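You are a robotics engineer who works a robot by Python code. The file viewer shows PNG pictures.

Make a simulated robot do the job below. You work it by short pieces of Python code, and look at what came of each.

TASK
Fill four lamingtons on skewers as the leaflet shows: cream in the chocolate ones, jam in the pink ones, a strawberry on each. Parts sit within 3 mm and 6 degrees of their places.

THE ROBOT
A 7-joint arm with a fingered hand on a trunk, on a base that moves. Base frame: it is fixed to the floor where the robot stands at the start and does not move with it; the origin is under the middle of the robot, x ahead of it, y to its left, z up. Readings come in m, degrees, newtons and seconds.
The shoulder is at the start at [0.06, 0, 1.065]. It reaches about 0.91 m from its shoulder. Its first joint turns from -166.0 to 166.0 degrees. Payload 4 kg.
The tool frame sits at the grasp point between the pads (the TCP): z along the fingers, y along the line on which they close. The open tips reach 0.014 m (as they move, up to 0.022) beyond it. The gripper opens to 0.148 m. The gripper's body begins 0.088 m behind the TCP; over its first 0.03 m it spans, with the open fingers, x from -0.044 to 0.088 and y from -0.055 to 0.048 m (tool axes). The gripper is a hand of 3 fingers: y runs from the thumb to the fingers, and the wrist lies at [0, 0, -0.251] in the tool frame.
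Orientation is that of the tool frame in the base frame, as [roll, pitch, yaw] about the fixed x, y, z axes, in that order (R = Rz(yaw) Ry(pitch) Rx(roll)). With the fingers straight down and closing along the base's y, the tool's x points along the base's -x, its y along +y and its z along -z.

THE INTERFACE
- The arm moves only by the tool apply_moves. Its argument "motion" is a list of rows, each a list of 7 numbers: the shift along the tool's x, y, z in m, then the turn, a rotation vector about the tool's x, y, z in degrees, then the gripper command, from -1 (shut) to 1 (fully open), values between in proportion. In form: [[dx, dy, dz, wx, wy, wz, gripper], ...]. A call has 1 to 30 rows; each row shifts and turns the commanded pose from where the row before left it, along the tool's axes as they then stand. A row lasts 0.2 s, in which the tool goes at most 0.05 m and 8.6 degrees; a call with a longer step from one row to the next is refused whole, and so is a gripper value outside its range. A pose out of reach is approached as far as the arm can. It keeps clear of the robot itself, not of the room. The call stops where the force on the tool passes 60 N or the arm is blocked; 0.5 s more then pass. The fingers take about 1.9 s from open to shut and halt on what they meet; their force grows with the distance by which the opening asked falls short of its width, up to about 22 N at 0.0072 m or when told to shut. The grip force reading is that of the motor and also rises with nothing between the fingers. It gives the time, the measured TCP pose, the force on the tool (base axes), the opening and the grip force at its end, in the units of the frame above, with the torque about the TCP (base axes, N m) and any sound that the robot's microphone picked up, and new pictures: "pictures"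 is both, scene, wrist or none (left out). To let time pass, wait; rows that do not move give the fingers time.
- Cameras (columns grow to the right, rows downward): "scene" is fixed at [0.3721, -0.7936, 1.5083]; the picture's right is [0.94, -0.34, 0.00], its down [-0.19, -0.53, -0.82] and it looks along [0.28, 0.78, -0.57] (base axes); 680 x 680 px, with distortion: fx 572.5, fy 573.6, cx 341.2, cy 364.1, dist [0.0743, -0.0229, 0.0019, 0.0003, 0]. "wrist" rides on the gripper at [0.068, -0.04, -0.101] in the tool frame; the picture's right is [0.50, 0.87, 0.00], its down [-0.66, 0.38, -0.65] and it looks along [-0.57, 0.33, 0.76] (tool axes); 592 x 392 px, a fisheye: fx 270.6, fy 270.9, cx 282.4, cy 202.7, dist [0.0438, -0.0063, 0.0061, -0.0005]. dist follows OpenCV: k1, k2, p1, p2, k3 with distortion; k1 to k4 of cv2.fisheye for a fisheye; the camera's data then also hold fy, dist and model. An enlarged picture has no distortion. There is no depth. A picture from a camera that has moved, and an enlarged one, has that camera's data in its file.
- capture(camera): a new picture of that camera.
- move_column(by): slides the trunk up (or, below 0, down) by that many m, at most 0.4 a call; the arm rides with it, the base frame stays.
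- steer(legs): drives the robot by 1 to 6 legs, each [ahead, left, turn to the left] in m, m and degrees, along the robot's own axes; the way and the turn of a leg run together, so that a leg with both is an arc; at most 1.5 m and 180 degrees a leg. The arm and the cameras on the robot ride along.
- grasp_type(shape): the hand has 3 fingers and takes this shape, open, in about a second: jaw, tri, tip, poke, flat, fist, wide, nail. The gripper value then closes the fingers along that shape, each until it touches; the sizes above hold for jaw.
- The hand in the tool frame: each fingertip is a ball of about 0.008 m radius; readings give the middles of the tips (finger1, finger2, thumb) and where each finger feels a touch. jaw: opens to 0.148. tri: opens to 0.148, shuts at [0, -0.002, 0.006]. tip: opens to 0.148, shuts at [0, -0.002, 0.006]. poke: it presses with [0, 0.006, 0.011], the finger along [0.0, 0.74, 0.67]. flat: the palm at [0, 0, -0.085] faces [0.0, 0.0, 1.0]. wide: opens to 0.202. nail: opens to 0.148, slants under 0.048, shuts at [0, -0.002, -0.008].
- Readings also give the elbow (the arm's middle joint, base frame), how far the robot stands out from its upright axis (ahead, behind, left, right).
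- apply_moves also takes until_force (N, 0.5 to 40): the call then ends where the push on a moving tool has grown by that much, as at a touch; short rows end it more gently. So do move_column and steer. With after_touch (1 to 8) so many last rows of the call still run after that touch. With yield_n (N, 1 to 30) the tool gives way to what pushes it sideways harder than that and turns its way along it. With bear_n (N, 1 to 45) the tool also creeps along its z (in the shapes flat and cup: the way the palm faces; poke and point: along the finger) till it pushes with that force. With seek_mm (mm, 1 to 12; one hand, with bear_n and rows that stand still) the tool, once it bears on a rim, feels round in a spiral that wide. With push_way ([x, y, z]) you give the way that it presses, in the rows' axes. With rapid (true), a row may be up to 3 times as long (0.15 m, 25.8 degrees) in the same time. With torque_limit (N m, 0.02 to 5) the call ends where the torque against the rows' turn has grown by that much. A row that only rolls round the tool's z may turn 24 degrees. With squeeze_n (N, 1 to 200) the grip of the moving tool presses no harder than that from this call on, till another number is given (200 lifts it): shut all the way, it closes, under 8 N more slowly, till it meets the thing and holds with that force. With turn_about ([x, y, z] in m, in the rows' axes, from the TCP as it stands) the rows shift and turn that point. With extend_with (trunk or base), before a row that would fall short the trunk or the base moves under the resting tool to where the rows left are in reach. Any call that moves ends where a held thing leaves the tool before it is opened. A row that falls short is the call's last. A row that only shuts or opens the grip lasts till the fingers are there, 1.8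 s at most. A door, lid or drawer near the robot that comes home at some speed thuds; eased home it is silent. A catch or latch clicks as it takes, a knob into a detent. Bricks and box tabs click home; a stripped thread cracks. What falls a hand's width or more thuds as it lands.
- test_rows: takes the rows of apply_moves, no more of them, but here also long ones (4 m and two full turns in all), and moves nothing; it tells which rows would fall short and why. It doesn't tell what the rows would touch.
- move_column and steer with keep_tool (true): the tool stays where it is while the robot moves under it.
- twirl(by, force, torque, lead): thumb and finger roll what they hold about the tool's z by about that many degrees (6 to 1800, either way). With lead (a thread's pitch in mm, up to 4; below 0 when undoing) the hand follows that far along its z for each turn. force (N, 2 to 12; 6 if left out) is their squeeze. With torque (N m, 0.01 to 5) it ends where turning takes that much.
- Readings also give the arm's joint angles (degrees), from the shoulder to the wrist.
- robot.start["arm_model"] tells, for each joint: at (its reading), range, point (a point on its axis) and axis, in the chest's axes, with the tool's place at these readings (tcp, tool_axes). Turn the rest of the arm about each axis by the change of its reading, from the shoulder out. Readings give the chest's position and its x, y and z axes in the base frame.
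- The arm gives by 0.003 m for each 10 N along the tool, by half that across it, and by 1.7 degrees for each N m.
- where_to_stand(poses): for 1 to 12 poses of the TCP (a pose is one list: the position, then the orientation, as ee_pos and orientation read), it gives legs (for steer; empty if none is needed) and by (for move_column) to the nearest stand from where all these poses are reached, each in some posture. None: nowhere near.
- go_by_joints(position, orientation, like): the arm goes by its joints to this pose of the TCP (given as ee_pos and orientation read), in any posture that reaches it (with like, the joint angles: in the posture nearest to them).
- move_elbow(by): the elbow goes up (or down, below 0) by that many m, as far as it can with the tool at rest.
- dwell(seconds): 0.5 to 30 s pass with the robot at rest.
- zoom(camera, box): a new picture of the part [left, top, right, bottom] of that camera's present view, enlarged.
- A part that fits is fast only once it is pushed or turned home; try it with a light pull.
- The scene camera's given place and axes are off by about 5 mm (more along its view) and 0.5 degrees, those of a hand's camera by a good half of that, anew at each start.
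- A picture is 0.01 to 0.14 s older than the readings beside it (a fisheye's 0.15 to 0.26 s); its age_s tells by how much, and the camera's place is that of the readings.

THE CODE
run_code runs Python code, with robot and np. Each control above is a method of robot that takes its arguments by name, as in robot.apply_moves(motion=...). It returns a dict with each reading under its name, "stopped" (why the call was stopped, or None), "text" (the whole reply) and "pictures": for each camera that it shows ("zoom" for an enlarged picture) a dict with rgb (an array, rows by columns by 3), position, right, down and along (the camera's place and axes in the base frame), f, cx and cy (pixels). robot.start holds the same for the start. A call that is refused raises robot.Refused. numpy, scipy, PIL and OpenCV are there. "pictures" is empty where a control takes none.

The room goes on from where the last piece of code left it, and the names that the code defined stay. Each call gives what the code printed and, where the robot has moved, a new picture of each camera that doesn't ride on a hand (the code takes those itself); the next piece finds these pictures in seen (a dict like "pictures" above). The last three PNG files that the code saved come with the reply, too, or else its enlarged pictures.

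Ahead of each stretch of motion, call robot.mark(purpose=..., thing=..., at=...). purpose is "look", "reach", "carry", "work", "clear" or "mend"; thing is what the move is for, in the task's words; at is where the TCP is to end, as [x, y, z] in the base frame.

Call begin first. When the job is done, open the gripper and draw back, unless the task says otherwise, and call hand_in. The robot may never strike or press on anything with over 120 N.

Request:
begin()

```text
The code runs in /workdir/runs/start0.
clock: 0.0
ee_pos: [0.2588, -0.2507, 1.1231]
orientation: [-180.0, 0.1, 180.0]
ft_force: [0.6, -0.4, 0.3]
ft_torque: [0.0, 0.02, 0.0]
grip_width: 0.1479
gripper_force: 0.1
shape: jaw
fingertips: [[0.0712, 0.0409, 0.0056], [-0.0708, 0.0411, 0.0055], [-0.0009, -0.082, 0.0068]]
joint angles: [-8.6, -12.2, -51.4, 108.5, -9.6, 79.3, -130.3]
elbow: [0.0139, -0.0356, 1.4002]
trunk travel left (down, up): [-0.5, 0.09]
robot x, y, heading: [-0.0, 0.0025, -0.1]
stands out: [0.342, 0.285, 0.322, 0.341]
chest position: [-0.0006, -0.0008, 1.0648]
chest axes: [[1.0, 0.0, 0.0], [0.0, 1.0, 0.0], [0.0, 0.0, 1.0]]
at 0 s; pictures: scene
```

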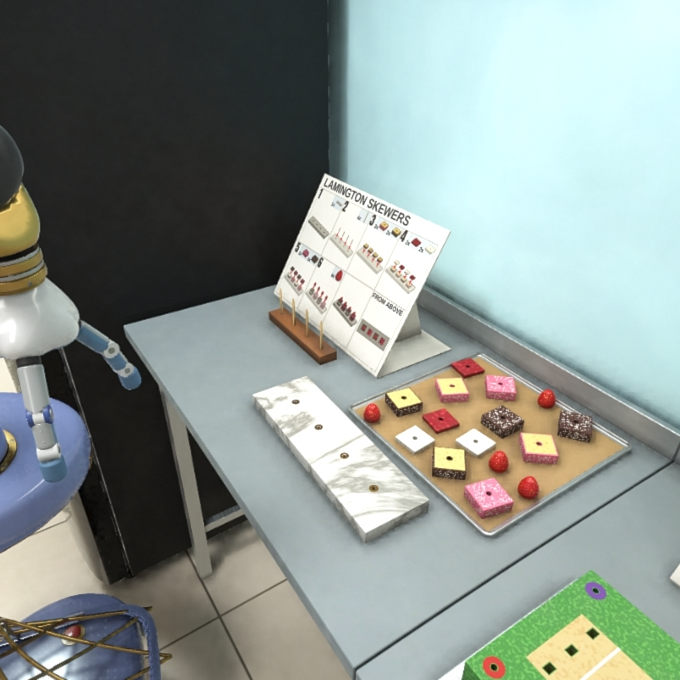

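```python
from PIL import Image
import json
print({k:v for k,v in robot.start.items() if k not in('pictures','text')})
print({k:(v if k!='rgb' else v.shape) for k,v in robot.start['pictures']['scene'].items()})
def Z(box,name,cam='scene'):
    r=robot.zoom(camera=cam,box=box)
    p=r['pictures']['zoom']
    Image.fromarray(p['rgb']).save(name+'.png')
    return p
z_leaf=Z([270,170,460,380],'leaf')
print({k:(v if k!='rgb' else v.shape) for k,v in z_leaf.items()})
z_tray=Z([340,300,640,600],'tray')
z_base=Z([230,280,450,550],'base')
```

```text
{'stopped': None, 'clock': 0.0, 'ee_pos': [0.2588, -0.2507, 1.1231], 'orientation': [-180.0, 0.1, 180.0], 'ft_force': [0.6, -0.4, 0.3], 'ft_torque': [0.0, 0.02, 0.0], 'grip_width': 0.1479, 'gripper_force': 0.1, 'shape': 'jaw', 'fingertips': [[0.0712, 0.0409, 0.0056], [-0.0708, 0.0411, 0.0055], [-0.0009, -0.082, 0.0068]], 'joint angles': [-8.6, -12.2, -51.4, 108.5, -9.6, 79.3, -130.3], 'elbow': [0.0139, -0.0356, 1.4002], 'trunk travel left (down, up)': [-0.5, 0.09], 'robot x, y, heading': [-0.0, 0.0025, -0.1], 'stands out': [0.342, 0.285, 0.322, 0.341], 'chest position': [-0.0006, -0.0008, 1.0648], 'chest axes': [[1.0, 0.0, 0.0], [0.0, 1.0, 0.0], [0.0, 0.0, 1.0]], 'arm_model': {'at': [-8.62, -12.16, -51.41, 108.51, -9.64, 79.3, -130.34], 'range': [[-164.0, 164.0], [-84.0, 118.0], [-147.0, 147.0], [2.0, 147.0], [-164.0, 164.0], [-115.0, 115.0], [-172.0, 172.0]], 'point': [[0.06, 0.0, -0.1617], [0.06, 0.0, 0.0002], [0.039, -0.0032, 0.0989], [0.0163, -0.0355, 0.334], [0.0949, -0.1103, 0.3502], [0.2596, -0.2502, 0.3093], [0.2596, -0.2502, 0.2393]], 'axis': [[0.0, 0.0, -1.0], [-0.1499, 0.9887, 0.0], [-0.2082, -0.0316, 0.9776], [0.6619, 0.7313, 0.1646], [0.7489, -0.6361, -0.1858], [0.6474, 0.7622, 0.0001], [0.0, 0.0001, -1.0]], 'slides':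 [False, False, False, False, False, False, False], 'tcp': [0.2596, -0.2502, 0.0586], 'tool_axes': [[-1.0, 0.0001, 0.0], [0.0001, 1.0, 0.0001], [0.0, 0.0001, -1.0]]}}
{'position': array([ 0.3721, -0.7936,  1.5083]), 'right': array([ 0.9404, -0.34  ,  0.    ]), 'down': array([-0.1922, -0.5316, -0.8249]), 'along': array([ 0.2805,  0.7757, -0.5653]), 'f': 572.5, 'cx': 341.2, 'cy': 364.1, 'fy': 573.6, 'dist': array([ 0.0743, -0.0229,  0.0019,  0.0003,  0.    ]), 'model': 'radial', 'age_s': 0.085, 'rgb': (680, 680, 3)}
{'position': array([ 0.3721, -0.7936,  1.5083]), 'right': array([ 0.9404, -0.34  ,  0.    ]), 'down': array([-0.1922, -0.5316, -0.8249]), 'along': array([ 0.2805,  0.7757, -0.5653]), 'f': 1867.9, 'cx': 262.8, 'cy': 628.1, 'age_s': 0.085, 'rgb': (680, 680, 3)}
at 0 s; pictures: leaf.png, tray.png, base.png
```

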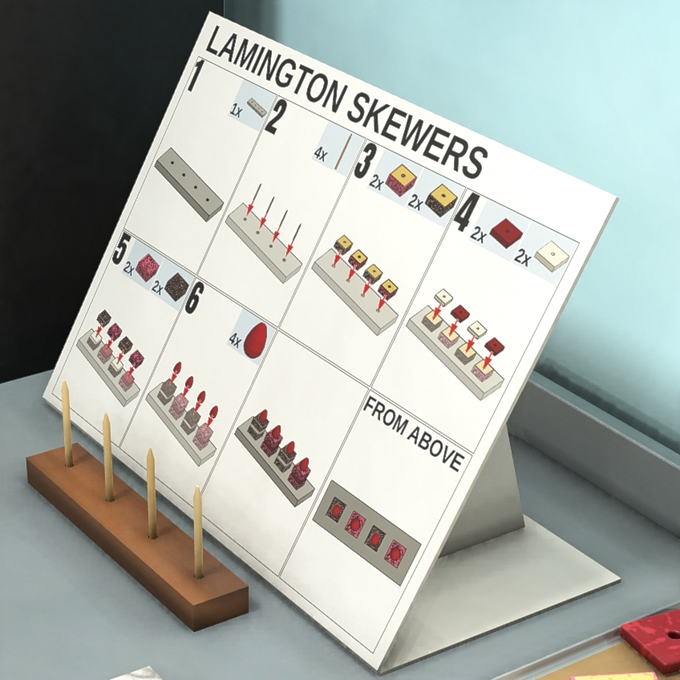

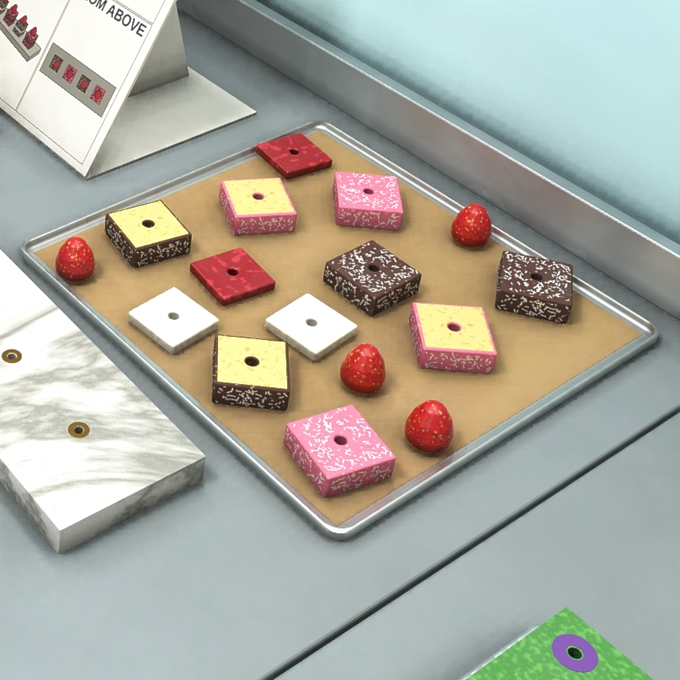

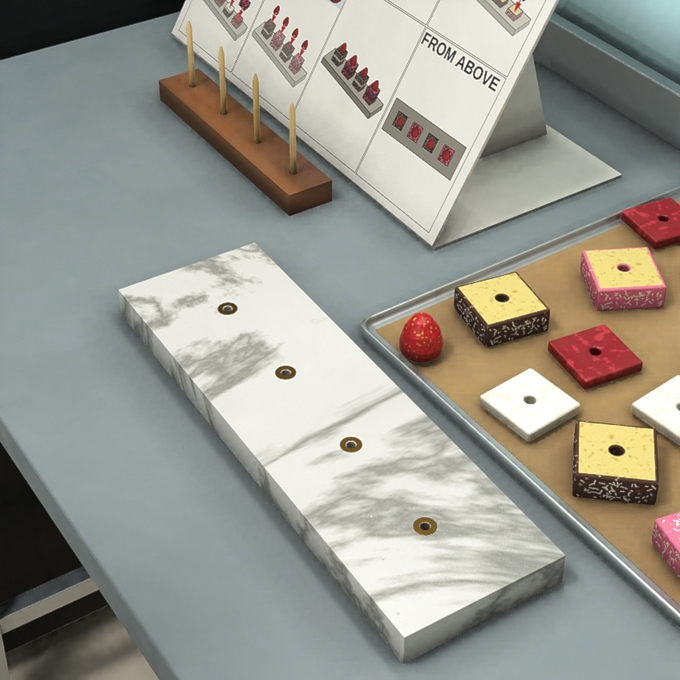

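```python
z1=Z([335,205,440,310],'l1')
z2=Z([275,235,395,355],'l2')
r=robot.capture(camera='wrist'); w0=r['pictures']['wrist']; Image.fromarray(w0['rgb']).save('w.png')
print({k:(v if k!='rgb' else v.shape) for k,v in w0.items()})
```

```text
{'position': array([ 0.1924, -0.2906,  1.2231]), 'right': array([-4.992e-01,  8.665e-01, -6.000e-04]), 'down': array([0.6555, 0.3782, 0.6537]), 'along': array([ 0.5667,  0.3259, -0.7568]), 'f': 270.6, 'cx': 282.4, 'cy': 202.7, 'fy': 270.9, 'dist': array([ 0.0438, -0.0063,  0.0061, -0.0005]), 'model': 'fisheye', 'age_s': 0.236, 'rgb': (392, 592, 3)}
at 0 s; pictures: l1.png, l2.png, w.png
```

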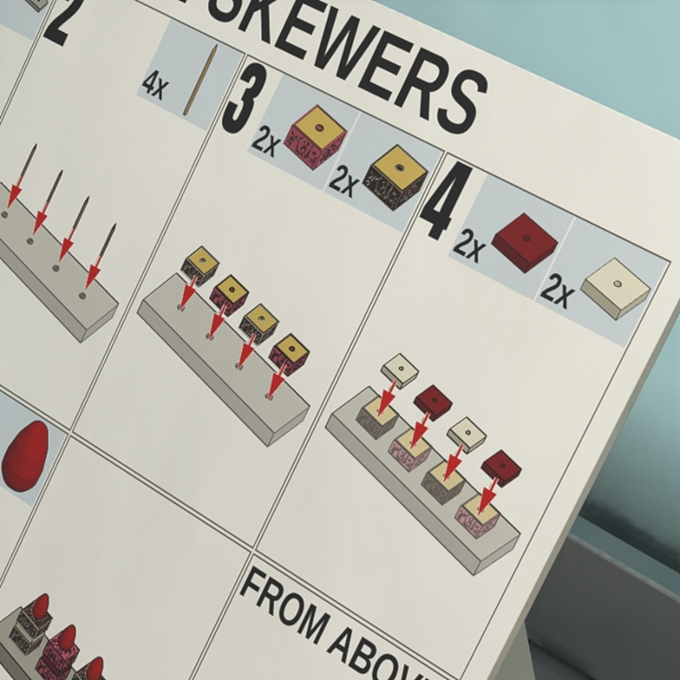

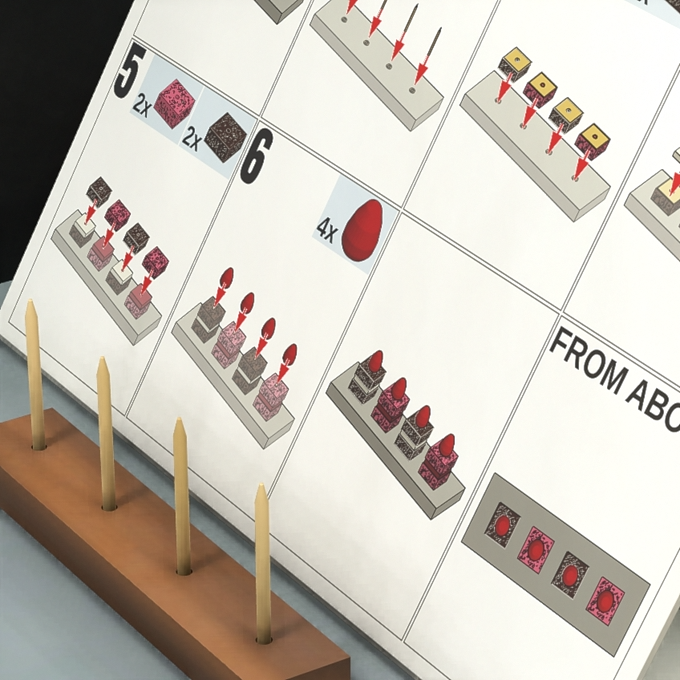

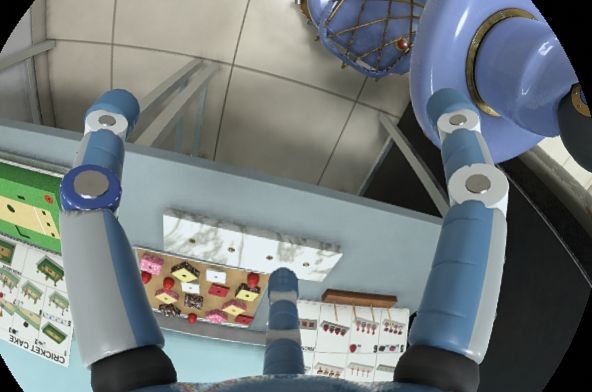

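```python
wz1=Z([130,190,290,350],'wz1','wrist')
wz2=Z([270,200,430,360],'wz2','wrist')
print({k:(v if k!='rgb' else v.shape) for k,v in wz1.items()})
print({k:(v if k!='rgb' else v.shape) for k,v in wz2.items()})
z3=Z([345,285,425,365],'l3')
```

```text
{'position': array([ 0.1924, -0.2906,  1.2231]), 'right': array([-4.992e-01,  8.665e-01, -6.000e-04]), 'down': array([0.6555, 0.3782, 0.6537]), 'along': array([ 0.5667,  0.3259, -0.7568]), 'f': 822.3, 'cx': 566.6, 'cy': 43.5, 'age_s': 0.236, 'rgb': (592, 592, 3)}
{'position': array([ 0.1924, -0.2906,  1.2231]), 'right': array([-4.992e-01,  8.665e-01, -6.000e-04]), 'down': array([0.6555, 0.3782, 0.6537]), 'along': array([ 0.5667,  0.3259, -0.7568]), 'f': 813.6, 'cx': 42.7, 'cy': 8.7, 'age_s': 0.236, 'rgb': (592, 592, 3)}
at 0 s; pictures: wz1.png, wz2.png, l3.png
```

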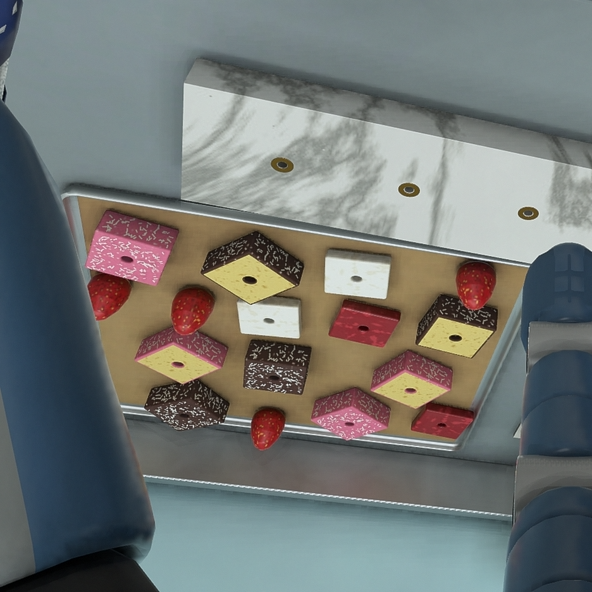

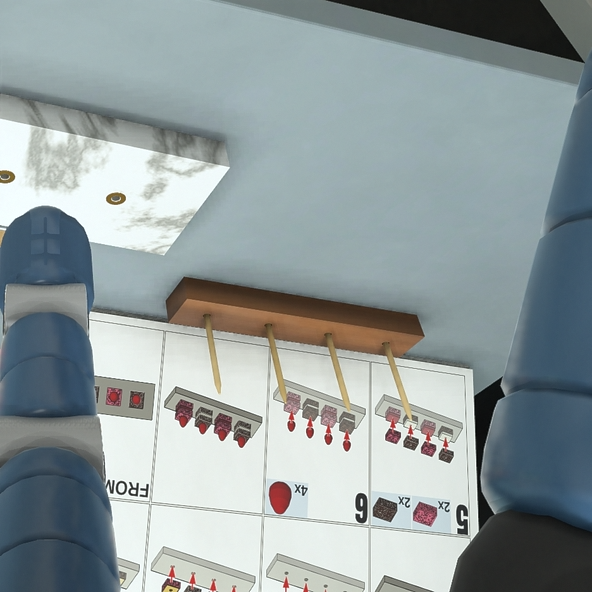

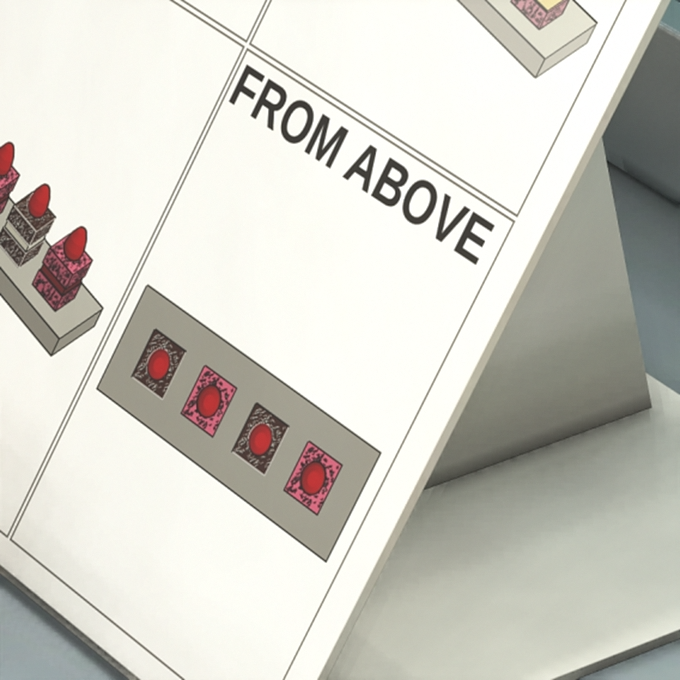

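```python
import cv2
from scipy.spatial.transform import Rotation as Rot
np.set_printoptions(precision=4,suppress=True,linewidth=160)
def ray(p,u,v):
    if p.get('model')=='fisheye':
        K=np.array([[p['f'],0,p['cx']],[0,p['fy'],p['cy']],[0,0,1]])
        x,y=cv2.fisheye.undistortPoints(np.array([[[u,v]]],float),K,np.array(p['dist'],float))[0,0]
    elif p.get('model')=='radial':
        K=np.array([[p['f'],0,p['cx']],[0,p['fy'],p['cy']],[0,0,1]])
        x,y=cv2.undistortPoints(np.array([[[u,v]]],float),K,np.array(p['dist'],float))[0,0]
    else:
        x=(u-p['cx'])/p['f']; y=(v-p['cy'])/p['f']
    d=p['right']*x+p['down']*y+p['along']
    return np.array(p['position'],float),d/np.linalg.norm(d)
def tri(rays):
    A=np.zeros((3,3));b=np.zeros(3)
    for o,d in rays:
        M=np.eye(3)-np.outer(d,d);A+=M;b+=M@o
    X=np.linalg.solve(A,b)
    return X,max(np.linalg.norm(np.cross(X-o,d)) for o,d in rays)
def onz(p,u,v,z):
    o,d=ray(p,u,v); return o+d*(z-o[2])/d[2]
def proj(p,X):
    q=np.array(X)-p['position']; c=np.array([q@p['right'],q@p['down'],q@p['along']])
    if p.get('model')=='fisheye':
        K=np.array([[p['f'],0,p['cx']],[0,p['fy'],p['cy']],[0,0,1]])
        return cv2.fisheye.projectPoints(c.reshape(1,1,3),np.zeros(3),np.zeros(3),K,np.array(p['dist'],float))[0][0,0]
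    if p.get('model')=='radial':
        K=np.array([[p['f'],0,p['cx']],[0,p['fy'],p['cy']],[0,0,1]])
        return cv2.projectPoints(c.reshape(1,1,3),np.zeros(3),np.zeros(3),K,np.array(p['dist'],float))[0][0,0]
    return np.array([p['cx']+p['f']*c[0]/c[2],p['cy']+p['f']*c[1]/c[2]])
C={'H1':(z_base,(227.5,308.5),wz2,(116,198.5)),'H2':(z_base,(285.5,372.5),wz1,(528,213)),'H3':(z_base,(351,444.5),wz1,(409,190)),'H4':(z_base,(425.5,526.5),wz1,(282,165)),
'pTA':(z_tray,(340,440),wz1,(127,259)),'cBA':(z_tray,(251,361),wz1,(249,280)),'crA':(z_tray,(173,316),wz1,(357,279)),'crB':(z_tray,(311,323),wz1,(269,321)),
'jA':(z_tray,(233,271),wz1,(363,328)),'cBB':(z_tray,(148,224),wz1,(455,338)),'pBB':(z_tray,(258,197),wz1,(410,390)),'pTB':(z_tray,(368,191),wz1,(349,423)),
'jB':(z_tray,(294,152),wz1,(441,425)),'cTA':(z_tray,(373,268),wz1,(275,376)),'pBA':(z_tray,(454,327),wz1,(178,364)),'cTB':(z_tray,(536,277),wz1,(184,414)),
'S1t':(z_leaf,(65,380),wz2,(411,421)),'S2t':(z_leaf,(106,413),wz2,(349,412)),'S3t':(z_leaf,(150,448),wz2,(286,403)),'S4t':(z_leaf,(197,486),wz2,(219,392)),
'S1b':(z_leaf,(69,465),wz2,(387,344)),'S2b':(z_leaf,(110,500),wz2,(329,335)),'S3b':(z_leaf,(153,537),wz2,(268,325)),'S4b':(z_leaf,(199,577),wz2,(207,316)),
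'bTL':(z_base,(119,290),wz2,(229,166)),'bTR':(z_base,(257,243),wz2,(165,255)),'bBL':(z_base,(405,638),wz1,(184,82)),'bBR':(z_base,(565,557),wz1,(181,201)),
'bBLlow':(z_base,(404,662),wz1,(199,58)),
}
P0={}
for k,(a,ua,b,ub) in C.items():
    X,e=tri([ray(a,*ua),ray(b,*ub)]);P0[k]=X;print(k,X,round(e*1000,1))
```

```text
H1 [ 0.5677 -0.0175  0.8847] 2.1
H2 [ 0.585  -0.0948  0.8841] 2.2
H3 [ 0.6027 -0.1721  0.8833] 2.5
H4 [ 0.6203 -0.2501  0.8825] 2.7
pTA [ 0.7734 -0.3142  0.8824] 2.7
cBA [ 0.7537 -0.2327  0.884 ] 2.5
crA [ 0.7304 -0.1618  0.8729] 2.9
crB [ 0.8208 -0.2014  0.8724] 3.2
jA [ 0.7943 -0.1326  0.873 ] 2.1
cBB [ 0.7522 -0.0704  0.8841] 2.6
pBB [ 0.8503 -0.0672  0.8832] 2.6
pTB [ 0.9378 -0.0898  0.8824] 2.2
jB [ 0.9182 -0.009   0.8732] 2.6
cTA [ 0.8889 -0.1733  0.8812] 2.2
pBA [ 0.906  -0.249   0.8822] 2.7
cTB [ 0.9961 -0.2235  0.8817] 2.4
S1t [0.6267 0.2958 0.9471] 1.4
S2t [0.6396 0.2423 0.9468] 1.3
S3t [0.6531 0.1902 0.946 ] 1.4
S4t [0.6661 0.1361 0.9451] 0.9
S1b [0.6257 0.2961 0.8837] 2.0
S2b [0.6395 0.2434 0.8828] 2.2
S3b [0.6524 0.1885 0.8829] 1.9
S4b [0.6659 0.1356 0.8823] 2.5
bTL [0.5012 0.0275 0.8851] 1.6
bTR [0.611  0.0547 0.8818] 2.3
bBL [ 0.5797 -0.32    0.8813] 2.6
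bBR [ 0.6869 -0.2971  0.8823] 3.9
bBLlow [ 0.5802 -0.3186  0.8597] 2.6
at 0 s; pictures: none, as the robot has not moved
```

```python
S0=robot.start['pictures']['scene']
for n,uv in dict(c1=(124,326),c2=(355,668),c3=(678,460),back=(420,300),leafL=(274,293),leafR=(376,378)).items(): print(n,onz(S0,*uv,0.86))
for n,uv in dict(leg=(205,577),).items(): print(n,onz(S0,*uv,0.0))
a=Z([0,340,340,680],'a')
b=Z([270,0,592,260],'b','wrist')
c=Z([20,0,300,220],'c','wrist')
```

```text
c1 [0.2958 0.3976 0.86  ]
c2 [ 0.5046 -0.4725  0.86  ]
c3 [ 1.1036 -0.3356  0.86  ]
back [0.9627 0.2863 0.86  ]
leafL [0.6438 0.4401 0.86  ]
leafR [0.7409 0.0285 0.86  ]
leg [0.3541 0.3568 0.    ]
at 0 s; pictures: a.png, b.png, c.png
```

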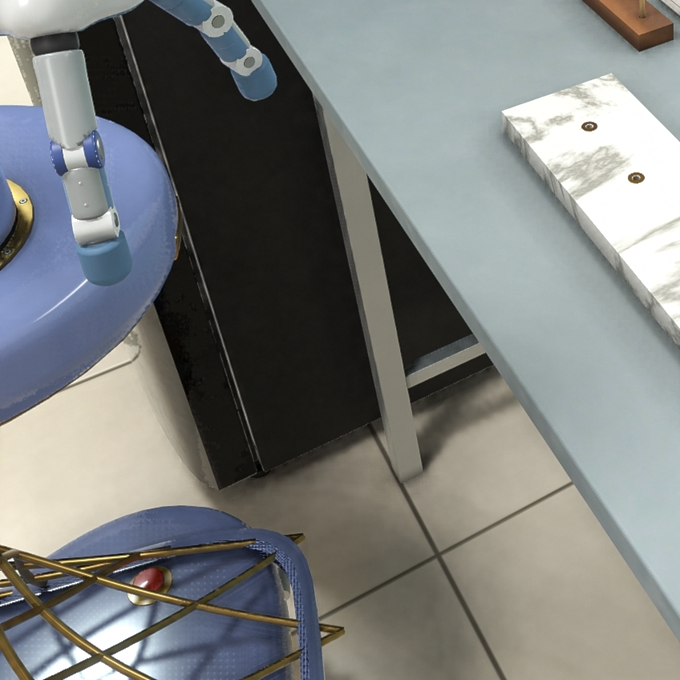

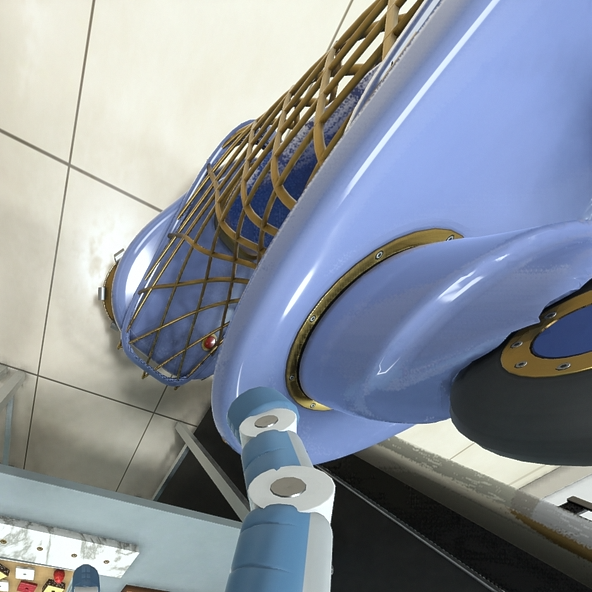

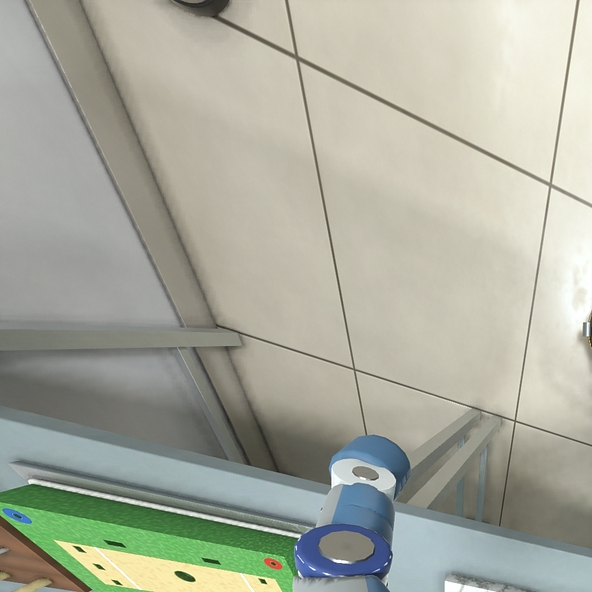

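```python
pa=[(0,105),(60,108),(130,135),(165,175),(178,230),(165,285),(120,340),(60,385),(0,420)]
pb=[(440,0),(400,50),(330,125),(270,215),(230,300),(213,370),(220,435),(260,462),(340,458),(400,432)]
for z in (0.9,0.86,0.82,0.78):
    print(z,[tuple(np.round(onz(a,*u,z)[:2],3).tolist()) for u in pa])
    print('   ',[tuple(np.round(onz(b,*u,z)[:2],3).tolist()) for u in pb])
print('red',tri([ray(a,148,581),ray(b,210,342)]))
print('corner cage',tri([ray(a,343,630),ray(b,122,345)]), tri([ray(a,303,537),ray(b,165,385)]))
print('legs',onz(c,478,410,0),onz(c,497,420,0),onz(b,180,428,0),onz(a,410,478,0))
print('foot',onz(b,100,293,0.03),onz(b,100,293,0.1))
poses=[[0.627,0.296,0.93,180,0,180],[0.568,-0.018,0.9,180,0,180],[0.62,-0.25,0.9,180,0,180],[0.996,-0.2235,0.87,180,0,180],[0.918,-0.009,0.87,180,0,180],[0.77,-0.314,0.87,180,0,180]]
r=robot.where_to_stand(poses=poses);print(r['text'])
r=robot.where_to_stand(poses=poses[:3]);print(r['text'])
```

```text
0.9 [(0.093, 0.161), (0.142, 0.139), (0.2, 0.079), (0.227, 0.015), (0.236, -0.056), (0.227, -0.112), (0.199, -0.156), (0.164, -0.184), (0.13, -0.201)]
    [(-0.045, -0.168), (-0.026, -0.171), (0.013, -0.181), (0.062, -0.18), (0.116, -0.162), (0.169, -0.126), (0.22, -0.052), (0.219, 0.038), (0.154, 0.138), (0.09, 0.166)]
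0.86 [(0.075, 0.224), (0.127, 0.2), (0.188, 0.136), (0.218, 0.068), (0.228, -0.007), (0.218, -0.068), (0.188, -0.114), (0.15, -0.143), (0.114, -0.162)]
    [(-0.075, -0.153), (-0.053, -0.156), (-0.01, -0.168), (0.045, -0.166), (0.107, -0.147), (0.166, -0.106), (0.224, -0.022), (0.223, 0.079), (0.149, 0.191), (0.077, 0.222)]
0.82 [(0.057, 0.287), (0.112, 0.262), (0.177, 0.194), (0.208, 0.121), (0.219, 0.041), (0.208, -0.023), (0.176, -0.072), (0.136, -0.103), (0.098, -0.123)]
    [(-0.104, -0.138), (-0.08, -0.141), (-0.032, -0.154), (0.029, -0.152), (0.098, -0.131), (0.163, -0.086), (0.227, 0.007), (0.226, 0.12), (0.144, 0.244), (0.065, 0.279)]
0.78 [(0.038, 0.35), (0.097, 0.323), (0.166, 0.251), (0.199, 0.174), (0.21, 0.09), (0.199, 0.022), (0.165, -0.03), (0.123, -0.063), (0.082, -0.084)]
    [(-0.134, -0.123), (-0.107, -0.126), (-0.054, -0.141), (0.013, -0.138), (0.088, -0.115), (0.16, -0.065), (0.231, 0.037), (0.229, 0.16), (0.139, 0.297), (0.052, 0.335)]
red (array([0.0664, 0.116 , 0.2714]), np.float64(0.005578166222176872))
corner cage (array([ 0.2485, -0.1556,  0.4743]), np.float64(0.03216974102211965)) (array([0.2402, 0.0438, 0.3624]), np.float64(0.0003380293317641262))
legs [ 0.5607 -0.4984  0.    ] [ 0.5567 -0.4197  0.    ] [0.3781 0.3978 0.    ] [0.357  0.3544 0.    ]
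foot [ 0.1415 -0.256   0.03  ] [ 0.1445 -0.2581  0.1   ]
legs: [[0.375, -0.15, 0.0]]
by: -0.1
legs: [[0.15, 0.0, 0.0]]
by: 0.0
at 0 s; pictures: scene
```

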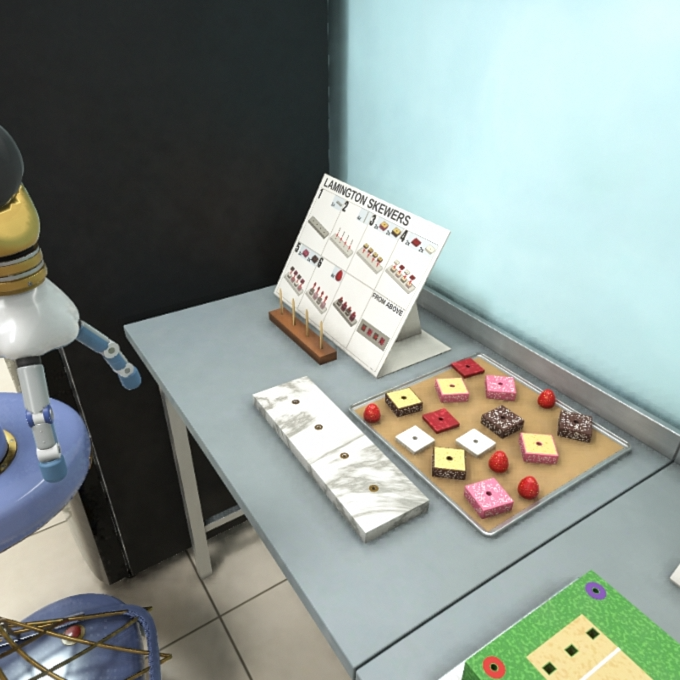

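```python
b2=Z([280,0,440,160],'b2','wrist')
b3=Z([100,20,260,180],'b3','wrist')
a2=Z([0,500,240,680],'a2')
def Rdown(yaw):  # tool z down; yaw as in the readings
    return Rot.from_euler('xyz',[180,0,yaw],degrees=True).as_matrix()
def Rof(r): return Rot.from_euler('xyz',r['orientation'],degrees=True).as_matrix()
def rows_between(p,R,poses):
    rows=[];p=np.array(p,float)
    for q,Q,g in poses:
        d=R.T@(np.array(q)-p);w=Rot.from_matrix(R.T@Q).as_rotvec(degrees=True)
        rows.append([*map(float,d),*map(float,w),float(g)]);p=np.array(q,float);R=Q
    return rows
cur=robot.start
for yaw in (180,90,0,-90):
  for dist in (0.25,0.27):
    rows=rows_between(cur['ee_pos'],Rof(cur),[([0.06+dist,0,1.0],Rdown(180+((yaw-180+180)%360-180)/2),0),([0.06+dist,0,0.95],Rdown(yaw),0),([0.06+dist,0,0.87],Rdown(yaw),0),([0.06+dist,0,0.80],Rdown(yaw),0)])
    print(yaw,dist,robot.test_rows(motion=rows)['text'])
for dist in (0.62,0.635,0.65):
    rows=rows_between(cur['ee_pos'],Rof(cur),[([0.06+dist,0,0.86],Rdown(180),0),([0.06+dist,0,0.78],Rdown(180),0)])
    print(dist,robot.test_rows(motion=rows)['text'])
```

```text
180 0.25 would fall short: row 4 (row 4: joint 4 at its end (1 is at the shoulder); short by 0.068 m and 0.0 degrees; the last pose is in reach with the trunk moved by 0.05 m; with extend_with the robot looks for a place from which the rows are in reach)
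fingertips at the last pose, as now bent (base frame): [[0.239, 0.042, 0.794], [0.381, 0.042, 0.794], [0.31, -0.081, 0.794]]
180 0.27 every row is in reach
fingertips at the last pose, as now bent (base frame): [[0.259, 0.042, 0.794], [0.401, 0.042, 0.794], [0.33, -0.081, 0.794]]
90 0.25 would fall short: row 4 (row 4: joint 4 at its end (1 is at the shoulder); short by 0.059 m and 0.0 degrees; the last pose is in reach with the trunk moved by 0.05 m; with extend_with the robot looks for a place from which the rows are in reach)
fingertips at the last pose, as now bent (base frame): [[0.351, 0.072, 0.794], [0.351, -0.07, 0.794], [0.228, 0.001, 0.794]]
90 0.27 every row is in reach
fingertips at the last pose, as now bent (base frame): [[0.371, 0.072, 0.794], [0.371, -0.07, 0.794], [0.248, 0.001, 0.794]]
0 0.25 would fall short: row 4 (row 4: joint 4 at its end (1 is at the shoulder); short by 0.069 m and 0.0 degrees; the last pose is in reach with the trunk moved by 0.05 m; with extend_with the robot looks for a place from which the rows are in reach)
fingertips at the last pose, as now bent (base frame): [[0.381, -0.04, 0.794], [0.239, -0.04, 0.794], [0.31, 0.083, 0.794]]
0 0.27 every row is in reach
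fingertips at the last pose, as now bent (base frame): [[0.401, -0.04, 0.794], [0.259, -0.04, 0.794], [0.33, 0.083, 0.794]]
-90 0.25 would fall short: row 4 (row 4: joint 4 at its end (1 is at the shoulder); short by 0.059 m and 0.0 degrees; the last pose is in reach with the trunk moved by 0.05 m; with extend_with the robot looks for a place from which the rows are in reach)
fingertips at the last pose, as now bent (base frame): [[0.269, -0.07, 0.794], [0.269, 0.072, 0.794], [0.392, 0.001, 0.794]]
-90 0.27 every row is in reach
fingertips at the last pose, as now bent (base frame): [[0.289, -0.07, 0.794], [0.289, 0.072, 0.794], [0.412, 0.001, 0.794]]
0.62 every row is in reach
fingertips at the last pose, as now bent (base frame): [[0.609, 0.042, 0.774], [0.751, 0.042, 0.774], [0.68, -0.081, 0.774]]
0.635 every row is in reach
fingertips at the last pose, as now bent (base frame): [[0.624, 0.042, 0.774], [0.766, 0.042, 0.773], [0.695, -0.081, 0.774]]
0.65 every row is in reach
fingertips at the last pose, as now bent (base frame): [[0.639, 0.042, 0.774], [0.781, 0.042, 0.773], [0.71, -0.081, 0.774]]
at 0 s; pictures: scene, b2.png, b3.png, a2.png
```

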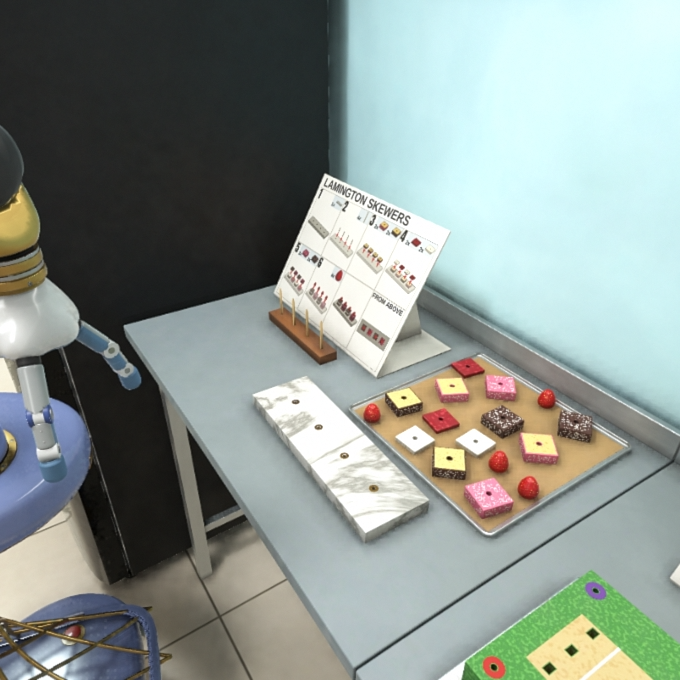

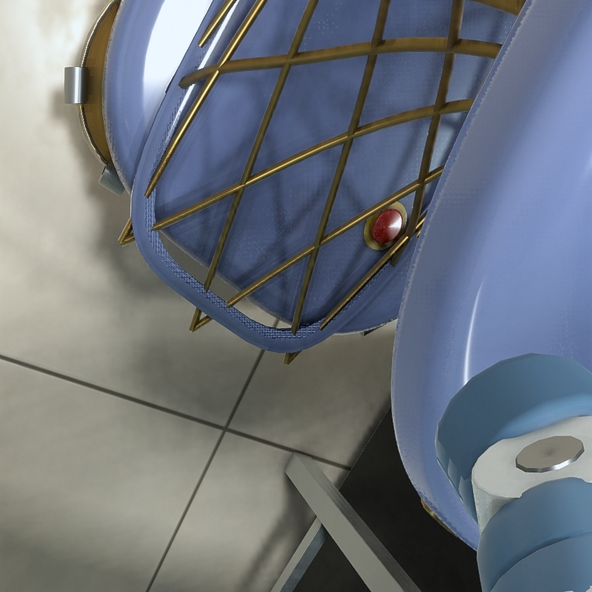

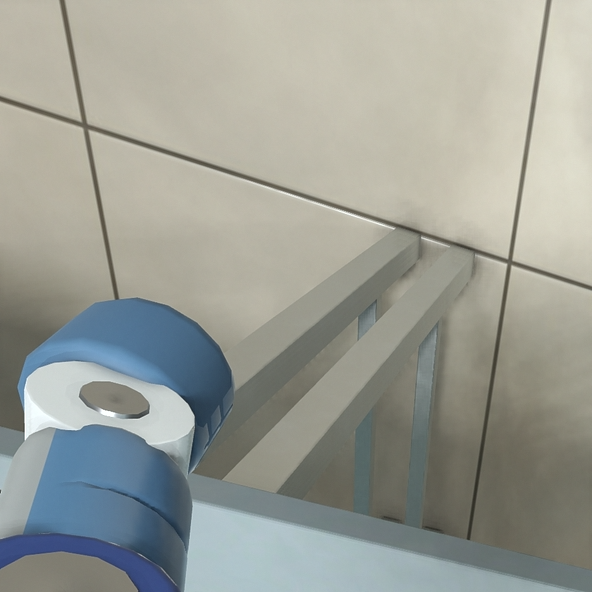

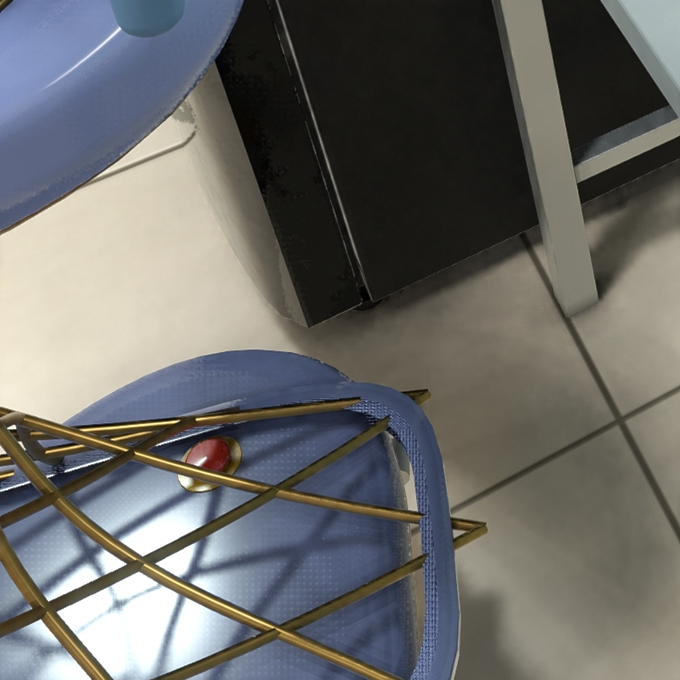

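```python
print(tri([ray(a2,486,526),ray(b2,193,330)]),tri([ray(a2,428,395),ray(b2,288,362)]),tri([ray(a2,486,526),ray(b2,120,243)]))
for z in (0.1,0.2,0.3,0.36):
    print(z,'b2',[tuple(np.round(onz(b2,*u,z)[:2],3).tolist()) for u in [(95,0),(65,85),(100,185),(120,243),(132,210),(150,270),(193,330),(250,348),(288,362),(330,337)]])
    print(z,'b',[tuple(np.round(onz(b,*u,z)[:2],3).tolist()) for u in [(100,293),(130,245),(170,205),(210,160),(240,122),(300,75),(380,0)]])
    print(z,'a2',[tuple(np.round(onz(a2,*u,z)[:2],3).tolist()) for u in [(70,420),(150,372),(250,349),(330,368),(420,400),(460,600),(455,680)]])
th=np.radians(12.75);U=np.array([np.cos(th),np.sin(th),0]);V=np.array([-np.sin(th),np.cos(th),0])
def uv(p): return np.array([np.dot(p[:2],U[:2]),np.dot(p[:2],V[:2])])
def xy(u,v,z=0): return U*u+V*v+np.array([0,0,z])
for u in [(395,229),(420,234),(420,258),(450,247),(475,251),(474,275)]: print('leg',uv(onz(b3,*u,0)))
for u in [(200,477),(590,563)]: print('edge',uv(onz(b3,*u,0.83)))
for u in [(200,497),(590,587)]: print('edge top',uv(onz(b3,*u,0.86)))
for u in [(124,326),(355,668)]: print('edge top',uv(onz(S0,*u,0.86)))
for k in P0: print(k,uv(P0[k]))
st={'sA':((75,262),(476,283)),'sB':((363,370),(193,308)),'sC':((429,427),(108,297)),'sD':((471,227),(267,427))}
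for k,(ua,ub) in st.items():
    X,e=tri([ray(z_tray,*ua),ray(wz1,*ub)]);P0[k]=X;print(k,X,uv(X),e)
```

```text
(array([ 0.2653, -0.0046,  0.2547]), np.float64(0.005659986074902872)) (array([0.2328, 0.1288, 0.251 ]), np.float64(0.0060215091691485515)) (array([ 0.2553, -0.1656,  0.4914]), np.float64(0.027745212884223484))
0.1 b2 [(0.07, -0.272), (0.149, -0.263), (0.209, -0.171), (0.248, -0.111), (0.21, -0.119), (0.253, -0.056), (0.283, 0.044), (0.259, 0.134), (0.245, 0.198), (0.188, 0.227)]
0.1 b [(0.144, -0.258), (-0.0, -0.236), (-0.125, -0.181), (-0.239, -0.14), (-0.318, -0.119), (-0.432, -0.047), (-0.568, 0.02)]
0.1 a2 [(-0.101, 0.321), (-0.034, 0.349), (0.055, 0.343), (0.126, 0.296), (0.203, 0.232), (0.219, 0.032), (0.209, -0.032)]
0.2 b2 [(0.081, -0.273), (0.153, -0.265), (0.207, -0.182), (0.243, -0.127), (0.208, -0.134), (0.248, -0.077), (0.275, 0.015), (0.253, 0.097), (0.24, 0.154), (0.189, 0.181)]
0.2 b [(0.149, -0.261), (0.017, -0.241), (-0.097, -0.191), (-0.2, -0.154), (-0.273, -0.134), (-0.376, -0.069), (-0.5, -0.008)]
0.2 a2 [(-0.067, 0.242), (-0.005, 0.268), (0.078, 0.262), (0.143, 0.218), (0.215, 0.16), (0.23, -0.027), (0.22, -0.086)]
0.3 b2 [(0.091, -0.275), (0.156, -0.268), (0.206, -0.192), (0.238, -0.143), (0.207, -0.149), (0.242, -0.098), (0.267, -0.015), (0.247, 0.059), (0.236, 0.111), (0.189, 0.135)]
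0.3 b [(0.153, -0.264), (0.034, -0.246), (-0.068, -0.201), (-0.162, -0.167), (-0.227, -0.149), (-0.321, -0.09), (-0.433, -0.035)]
0.3 a2 [(-0.033, 0.163), (0.024, 0.187), (0.1, 0.181), (0.161, 0.141), (0.227, 0.087), (0.241, -0.086), (0.232, -0.14)]
0.36 b2 [(0.098, -0.276), (0.159, -0.269), (0.205, -0.199), (0.235, -0.153), (0.206, -0.159), (0.239, -0.111), (0.262, -0.033), (0.244, 0.036), (0.233, 0.085), (0.189, 0.108)]
0.36 b [(0.156, -0.266), (0.044, -0.249), (-0.051, -0.207), (-0.139, -0.175), (-0.2, -0.159), (-0.287, -0.103), (-0.392, -0.052)]
0.36 a2 [(-0.013, 0.115), (0.041, 0.138), (0.114, 0.133), (0.171, 0.094), (0.234, 0.043), (0.247, -0.121), (0.239, -0.173)]
leg [ 0.4393 -0.6345]
leg [ 0.4348 -0.5976]
leg [ 0.468  -0.5946]
leg [ 0.439  -0.5518]
leg [ 0.433  -0.5142]
leg [ 0.4671 -0.511 ]
edge [ 0.3955 -0.53  ]
edge [ 0.3859 -0.287 ]
edge top [ 0.3883 -0.5158]
edge top [ 0.3835 -0.2855]
edge top [0.3762 0.3225]
edge top [ 0.3878 -0.5722]
H1 [ 0.5498 -0.1424]
H2 [ 0.5496 -0.2216]
H3 [ 0.5498 -0.3008]
H4 [ 0.5498 -0.3808]
pTA [ 0.685  -0.4772]
cBA [ 0.6838 -0.3933]
crA [ 0.6766 -0.319 ]
crB [ 0.7561 -0.3776]
jA [ 0.7454 -0.3047]
cBB [ 0.7181 -0.2347]
pBB [ 0.8145 -0.2532]
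pTB [ 0.8949 -0.2946]
jB [ 0.8936 -0.2115]
cTA [ 0.8287 -0.3652]
pBA [ 0.8287 -0.4428]
cTB [ 0.9222 -0.4378]
S1t [0.6766 0.1502]
S2t [0.6773 0.0952]
S3t [0.679  0.0414]
S4t [ 0.6797 -0.0143]
S1b [0.6756 0.1507]
S2b [0.6774 0.0962]
S3b [0.6779 0.0399]
S4b [ 0.6794 -0.0147]
bTL [ 0.4949 -0.0838]
bTR [ 0.608  -0.0815]
bBL [ 0.4948 -0.44  ]
bBR [ 0.6044 -0.4413]
bBLlow [ 0.4956 -0.4388]
sA [ 0.6851 -0.0854  0.8768] [ 0.6494 -0.2345] 0.002939269908182775
sB [ 0.8274 -0.2581  0.875 ] [ 0.7501 -0.4343] 0.002864667772340497
sC [ 0.8388 -0.3182  0.8767] [ 0.7479 -0.4954] 0.004120703445298617
sD [ 0.9934 -0.1505  0.8769] [ 0.9357 -0.3661] 0.003326057528268424
at 0 s; pictures: none, as the robot has not moved
```

```python
SZ={}
def zs(X,name=None,half=56,cam='scene',ref=None):
    u,v=proj(ref if ref is not None else S0,X)
    u=int(round(u));v=int(round(v))
    r=robot.zoom(camera=cam,box=[u-half,v-half,u+half,v+half]);p=r['pictures']['zoom']
    if name: Image.fromarray(p['rgb']).save(name+'.png')
    return p
for k in ['H1','H2','H3','H4','pTA','cBA','crA','crB','jA','cBB','pBB','pTB','jB','cTA','pBA','cTB','sA','sB','sC','sD']:
    SZ[k]=zs(P0[k])
SZ['S']=zs((P0['S2t']+P0['S3b'])/2,'S')
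SZ['H34']=zs((P0['H3']+P0['H4'])/2,'H34')
Image.fromarray(SZ['sB']['rgb']).save('sB.png')
```

```text
at 0 s; pictures: S.png, H34.png, sB.png
```

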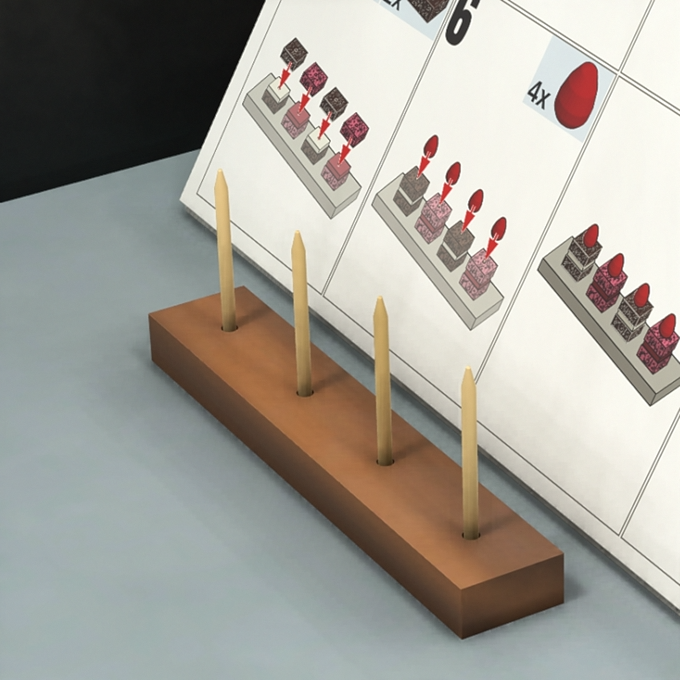

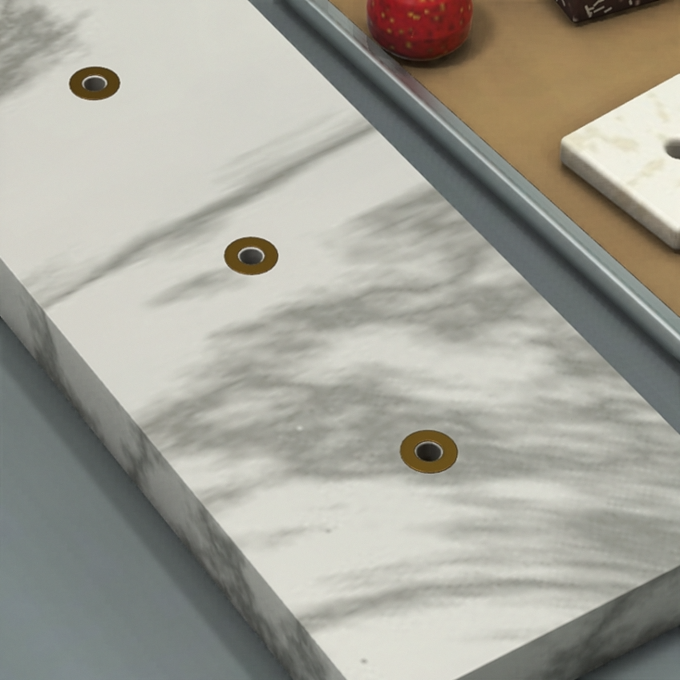

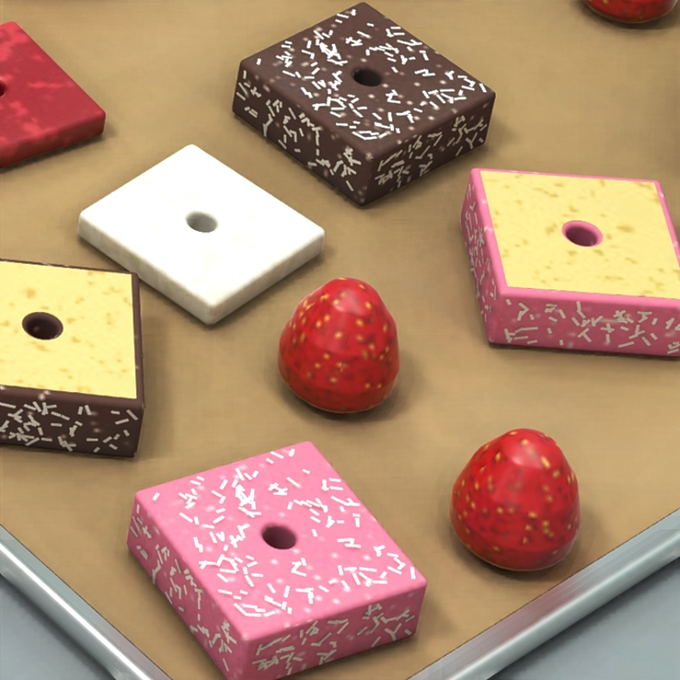

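```python
robot.mark(purpose='reach',thing='skewer',at=[0.531,-0.444,1.213])
r=robot.move_column(by=0.09);print(r['text']);cur=r
a=Z([0,340,340,680],'a')
r=robot.capture(camera='wrist');Image.fromarray(r['pictures']['wrist']['rgb']).save('w.png')
```

```text
clock: 1.6
ee_pos: [0.2597, -0.2507, 1.2132]
orientation: [-180.0, 0.1, 180.0]
ft_force: [-0.3, 0.1, 0.2]
ft_torque: [0.01, -0.01, -0.01]
grip_width: 0.1479
gripper_force: 0.0
shape: jaw
fingertips: [[0.0712, 0.0409, 0.0056], [-0.0708, 0.0411, 0.0055], [-0.0009, -0.082, 0.0068]]
joint angles: [-8.7, -12.2, -51.5, 108.7, -9.7, 79.2, -130.3]
elbow: [0.0155, -0.037, 1.4876]
trunk travel left (down, up): [-0.59, 0.0]
robot x, y, heading: [-0.0, 0.0025, -0.1]
stands out: [0.342, 0.285, 0.322, 0.341]
chest position: [0.0007, -0.0006, 1.1552]
chest axes: [[1.0, 0.0, 0.0001], [0.0, 1.0, -0.0001], [-0.0001, 0.0001, 1.0]]
at 2 s; pictures: scene, a.png, w.png
```

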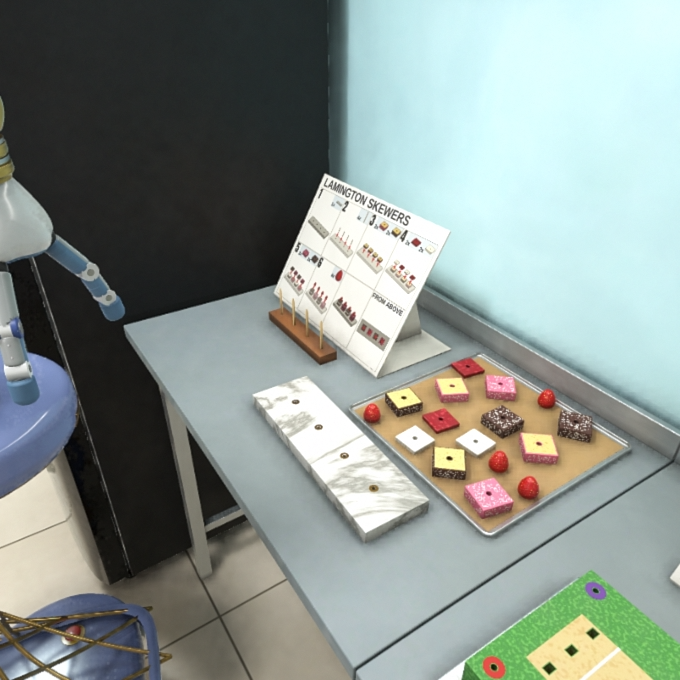

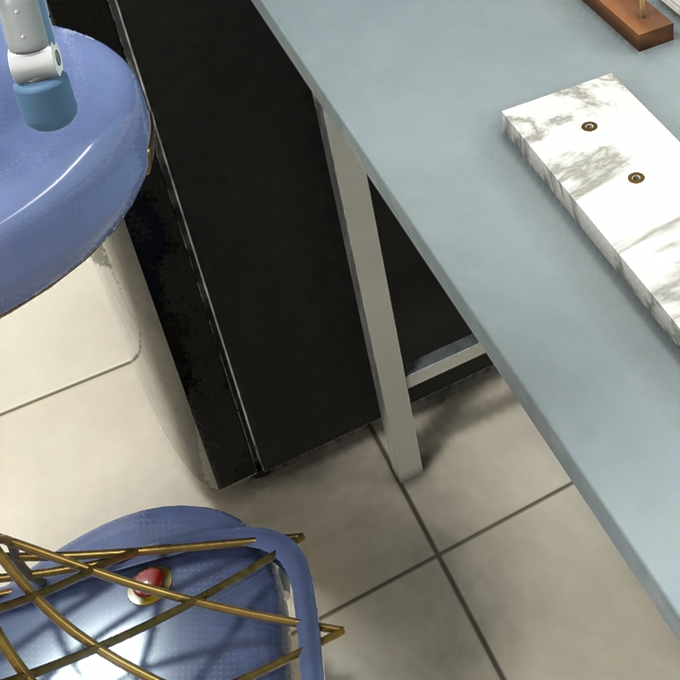

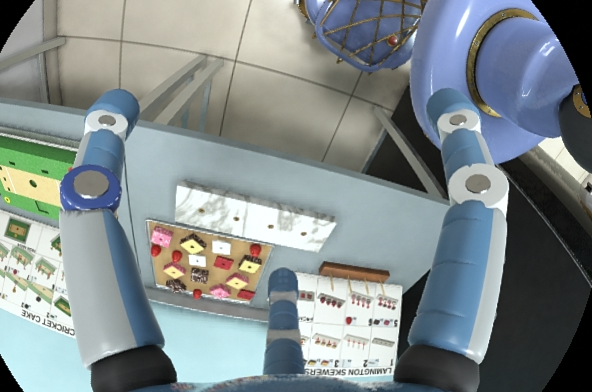

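```python
robot.mark(purpose='reach',thing='skewer',at=[0.46,-0.40,1.213])
r=robot.steer(legs=[[0.20,-0.15,0]]);print(r['text']);cur=r
a=Z([0,340,340,680],'a')
r=robot.capture(camera='wrist');Image.fromarray(r['pictures']['wrist']['rgb']).save('w.png')
```

```text
clock: 4.0
ee_pos: [0.4596, -0.4009, 1.2126]
orientation: [-180.0, 0.1, 180.0]
ft_force: [0.0, 0.0, 0.4]
ft_torque: [0.01, 0.02, 0.0]
grip_width: 0.1479
gripper_force: 0.0
shape: jaw
fingertips: [[0.0712, 0.0409, 0.0056], [-0.0708, 0.0411, 0.0055], [-0.0009, -0.082, 0.0068]]
joint angles: [-8.7, -12.2, -51.4, 108.6, -9.7, 79.3, -130.3]
elbow: [0.2178, -0.1897, 1.4873]
trunk travel left (down, up): [-0.59, 0.0]
robot x, y, heading: [0.1998, -0.153, -0.0]
stands out: [0.342, 0.331, 0.322, 0.341]
chest position: [0.202, -0.152, 1.1558]
chest axes: [[1.0, 0.0008, 0.0002], [-0.0008, 1.0, -0.0001], [-0.0002, 0.0001, 1.0]]
at 4 s; pictures: scene, a.png, w.png
```

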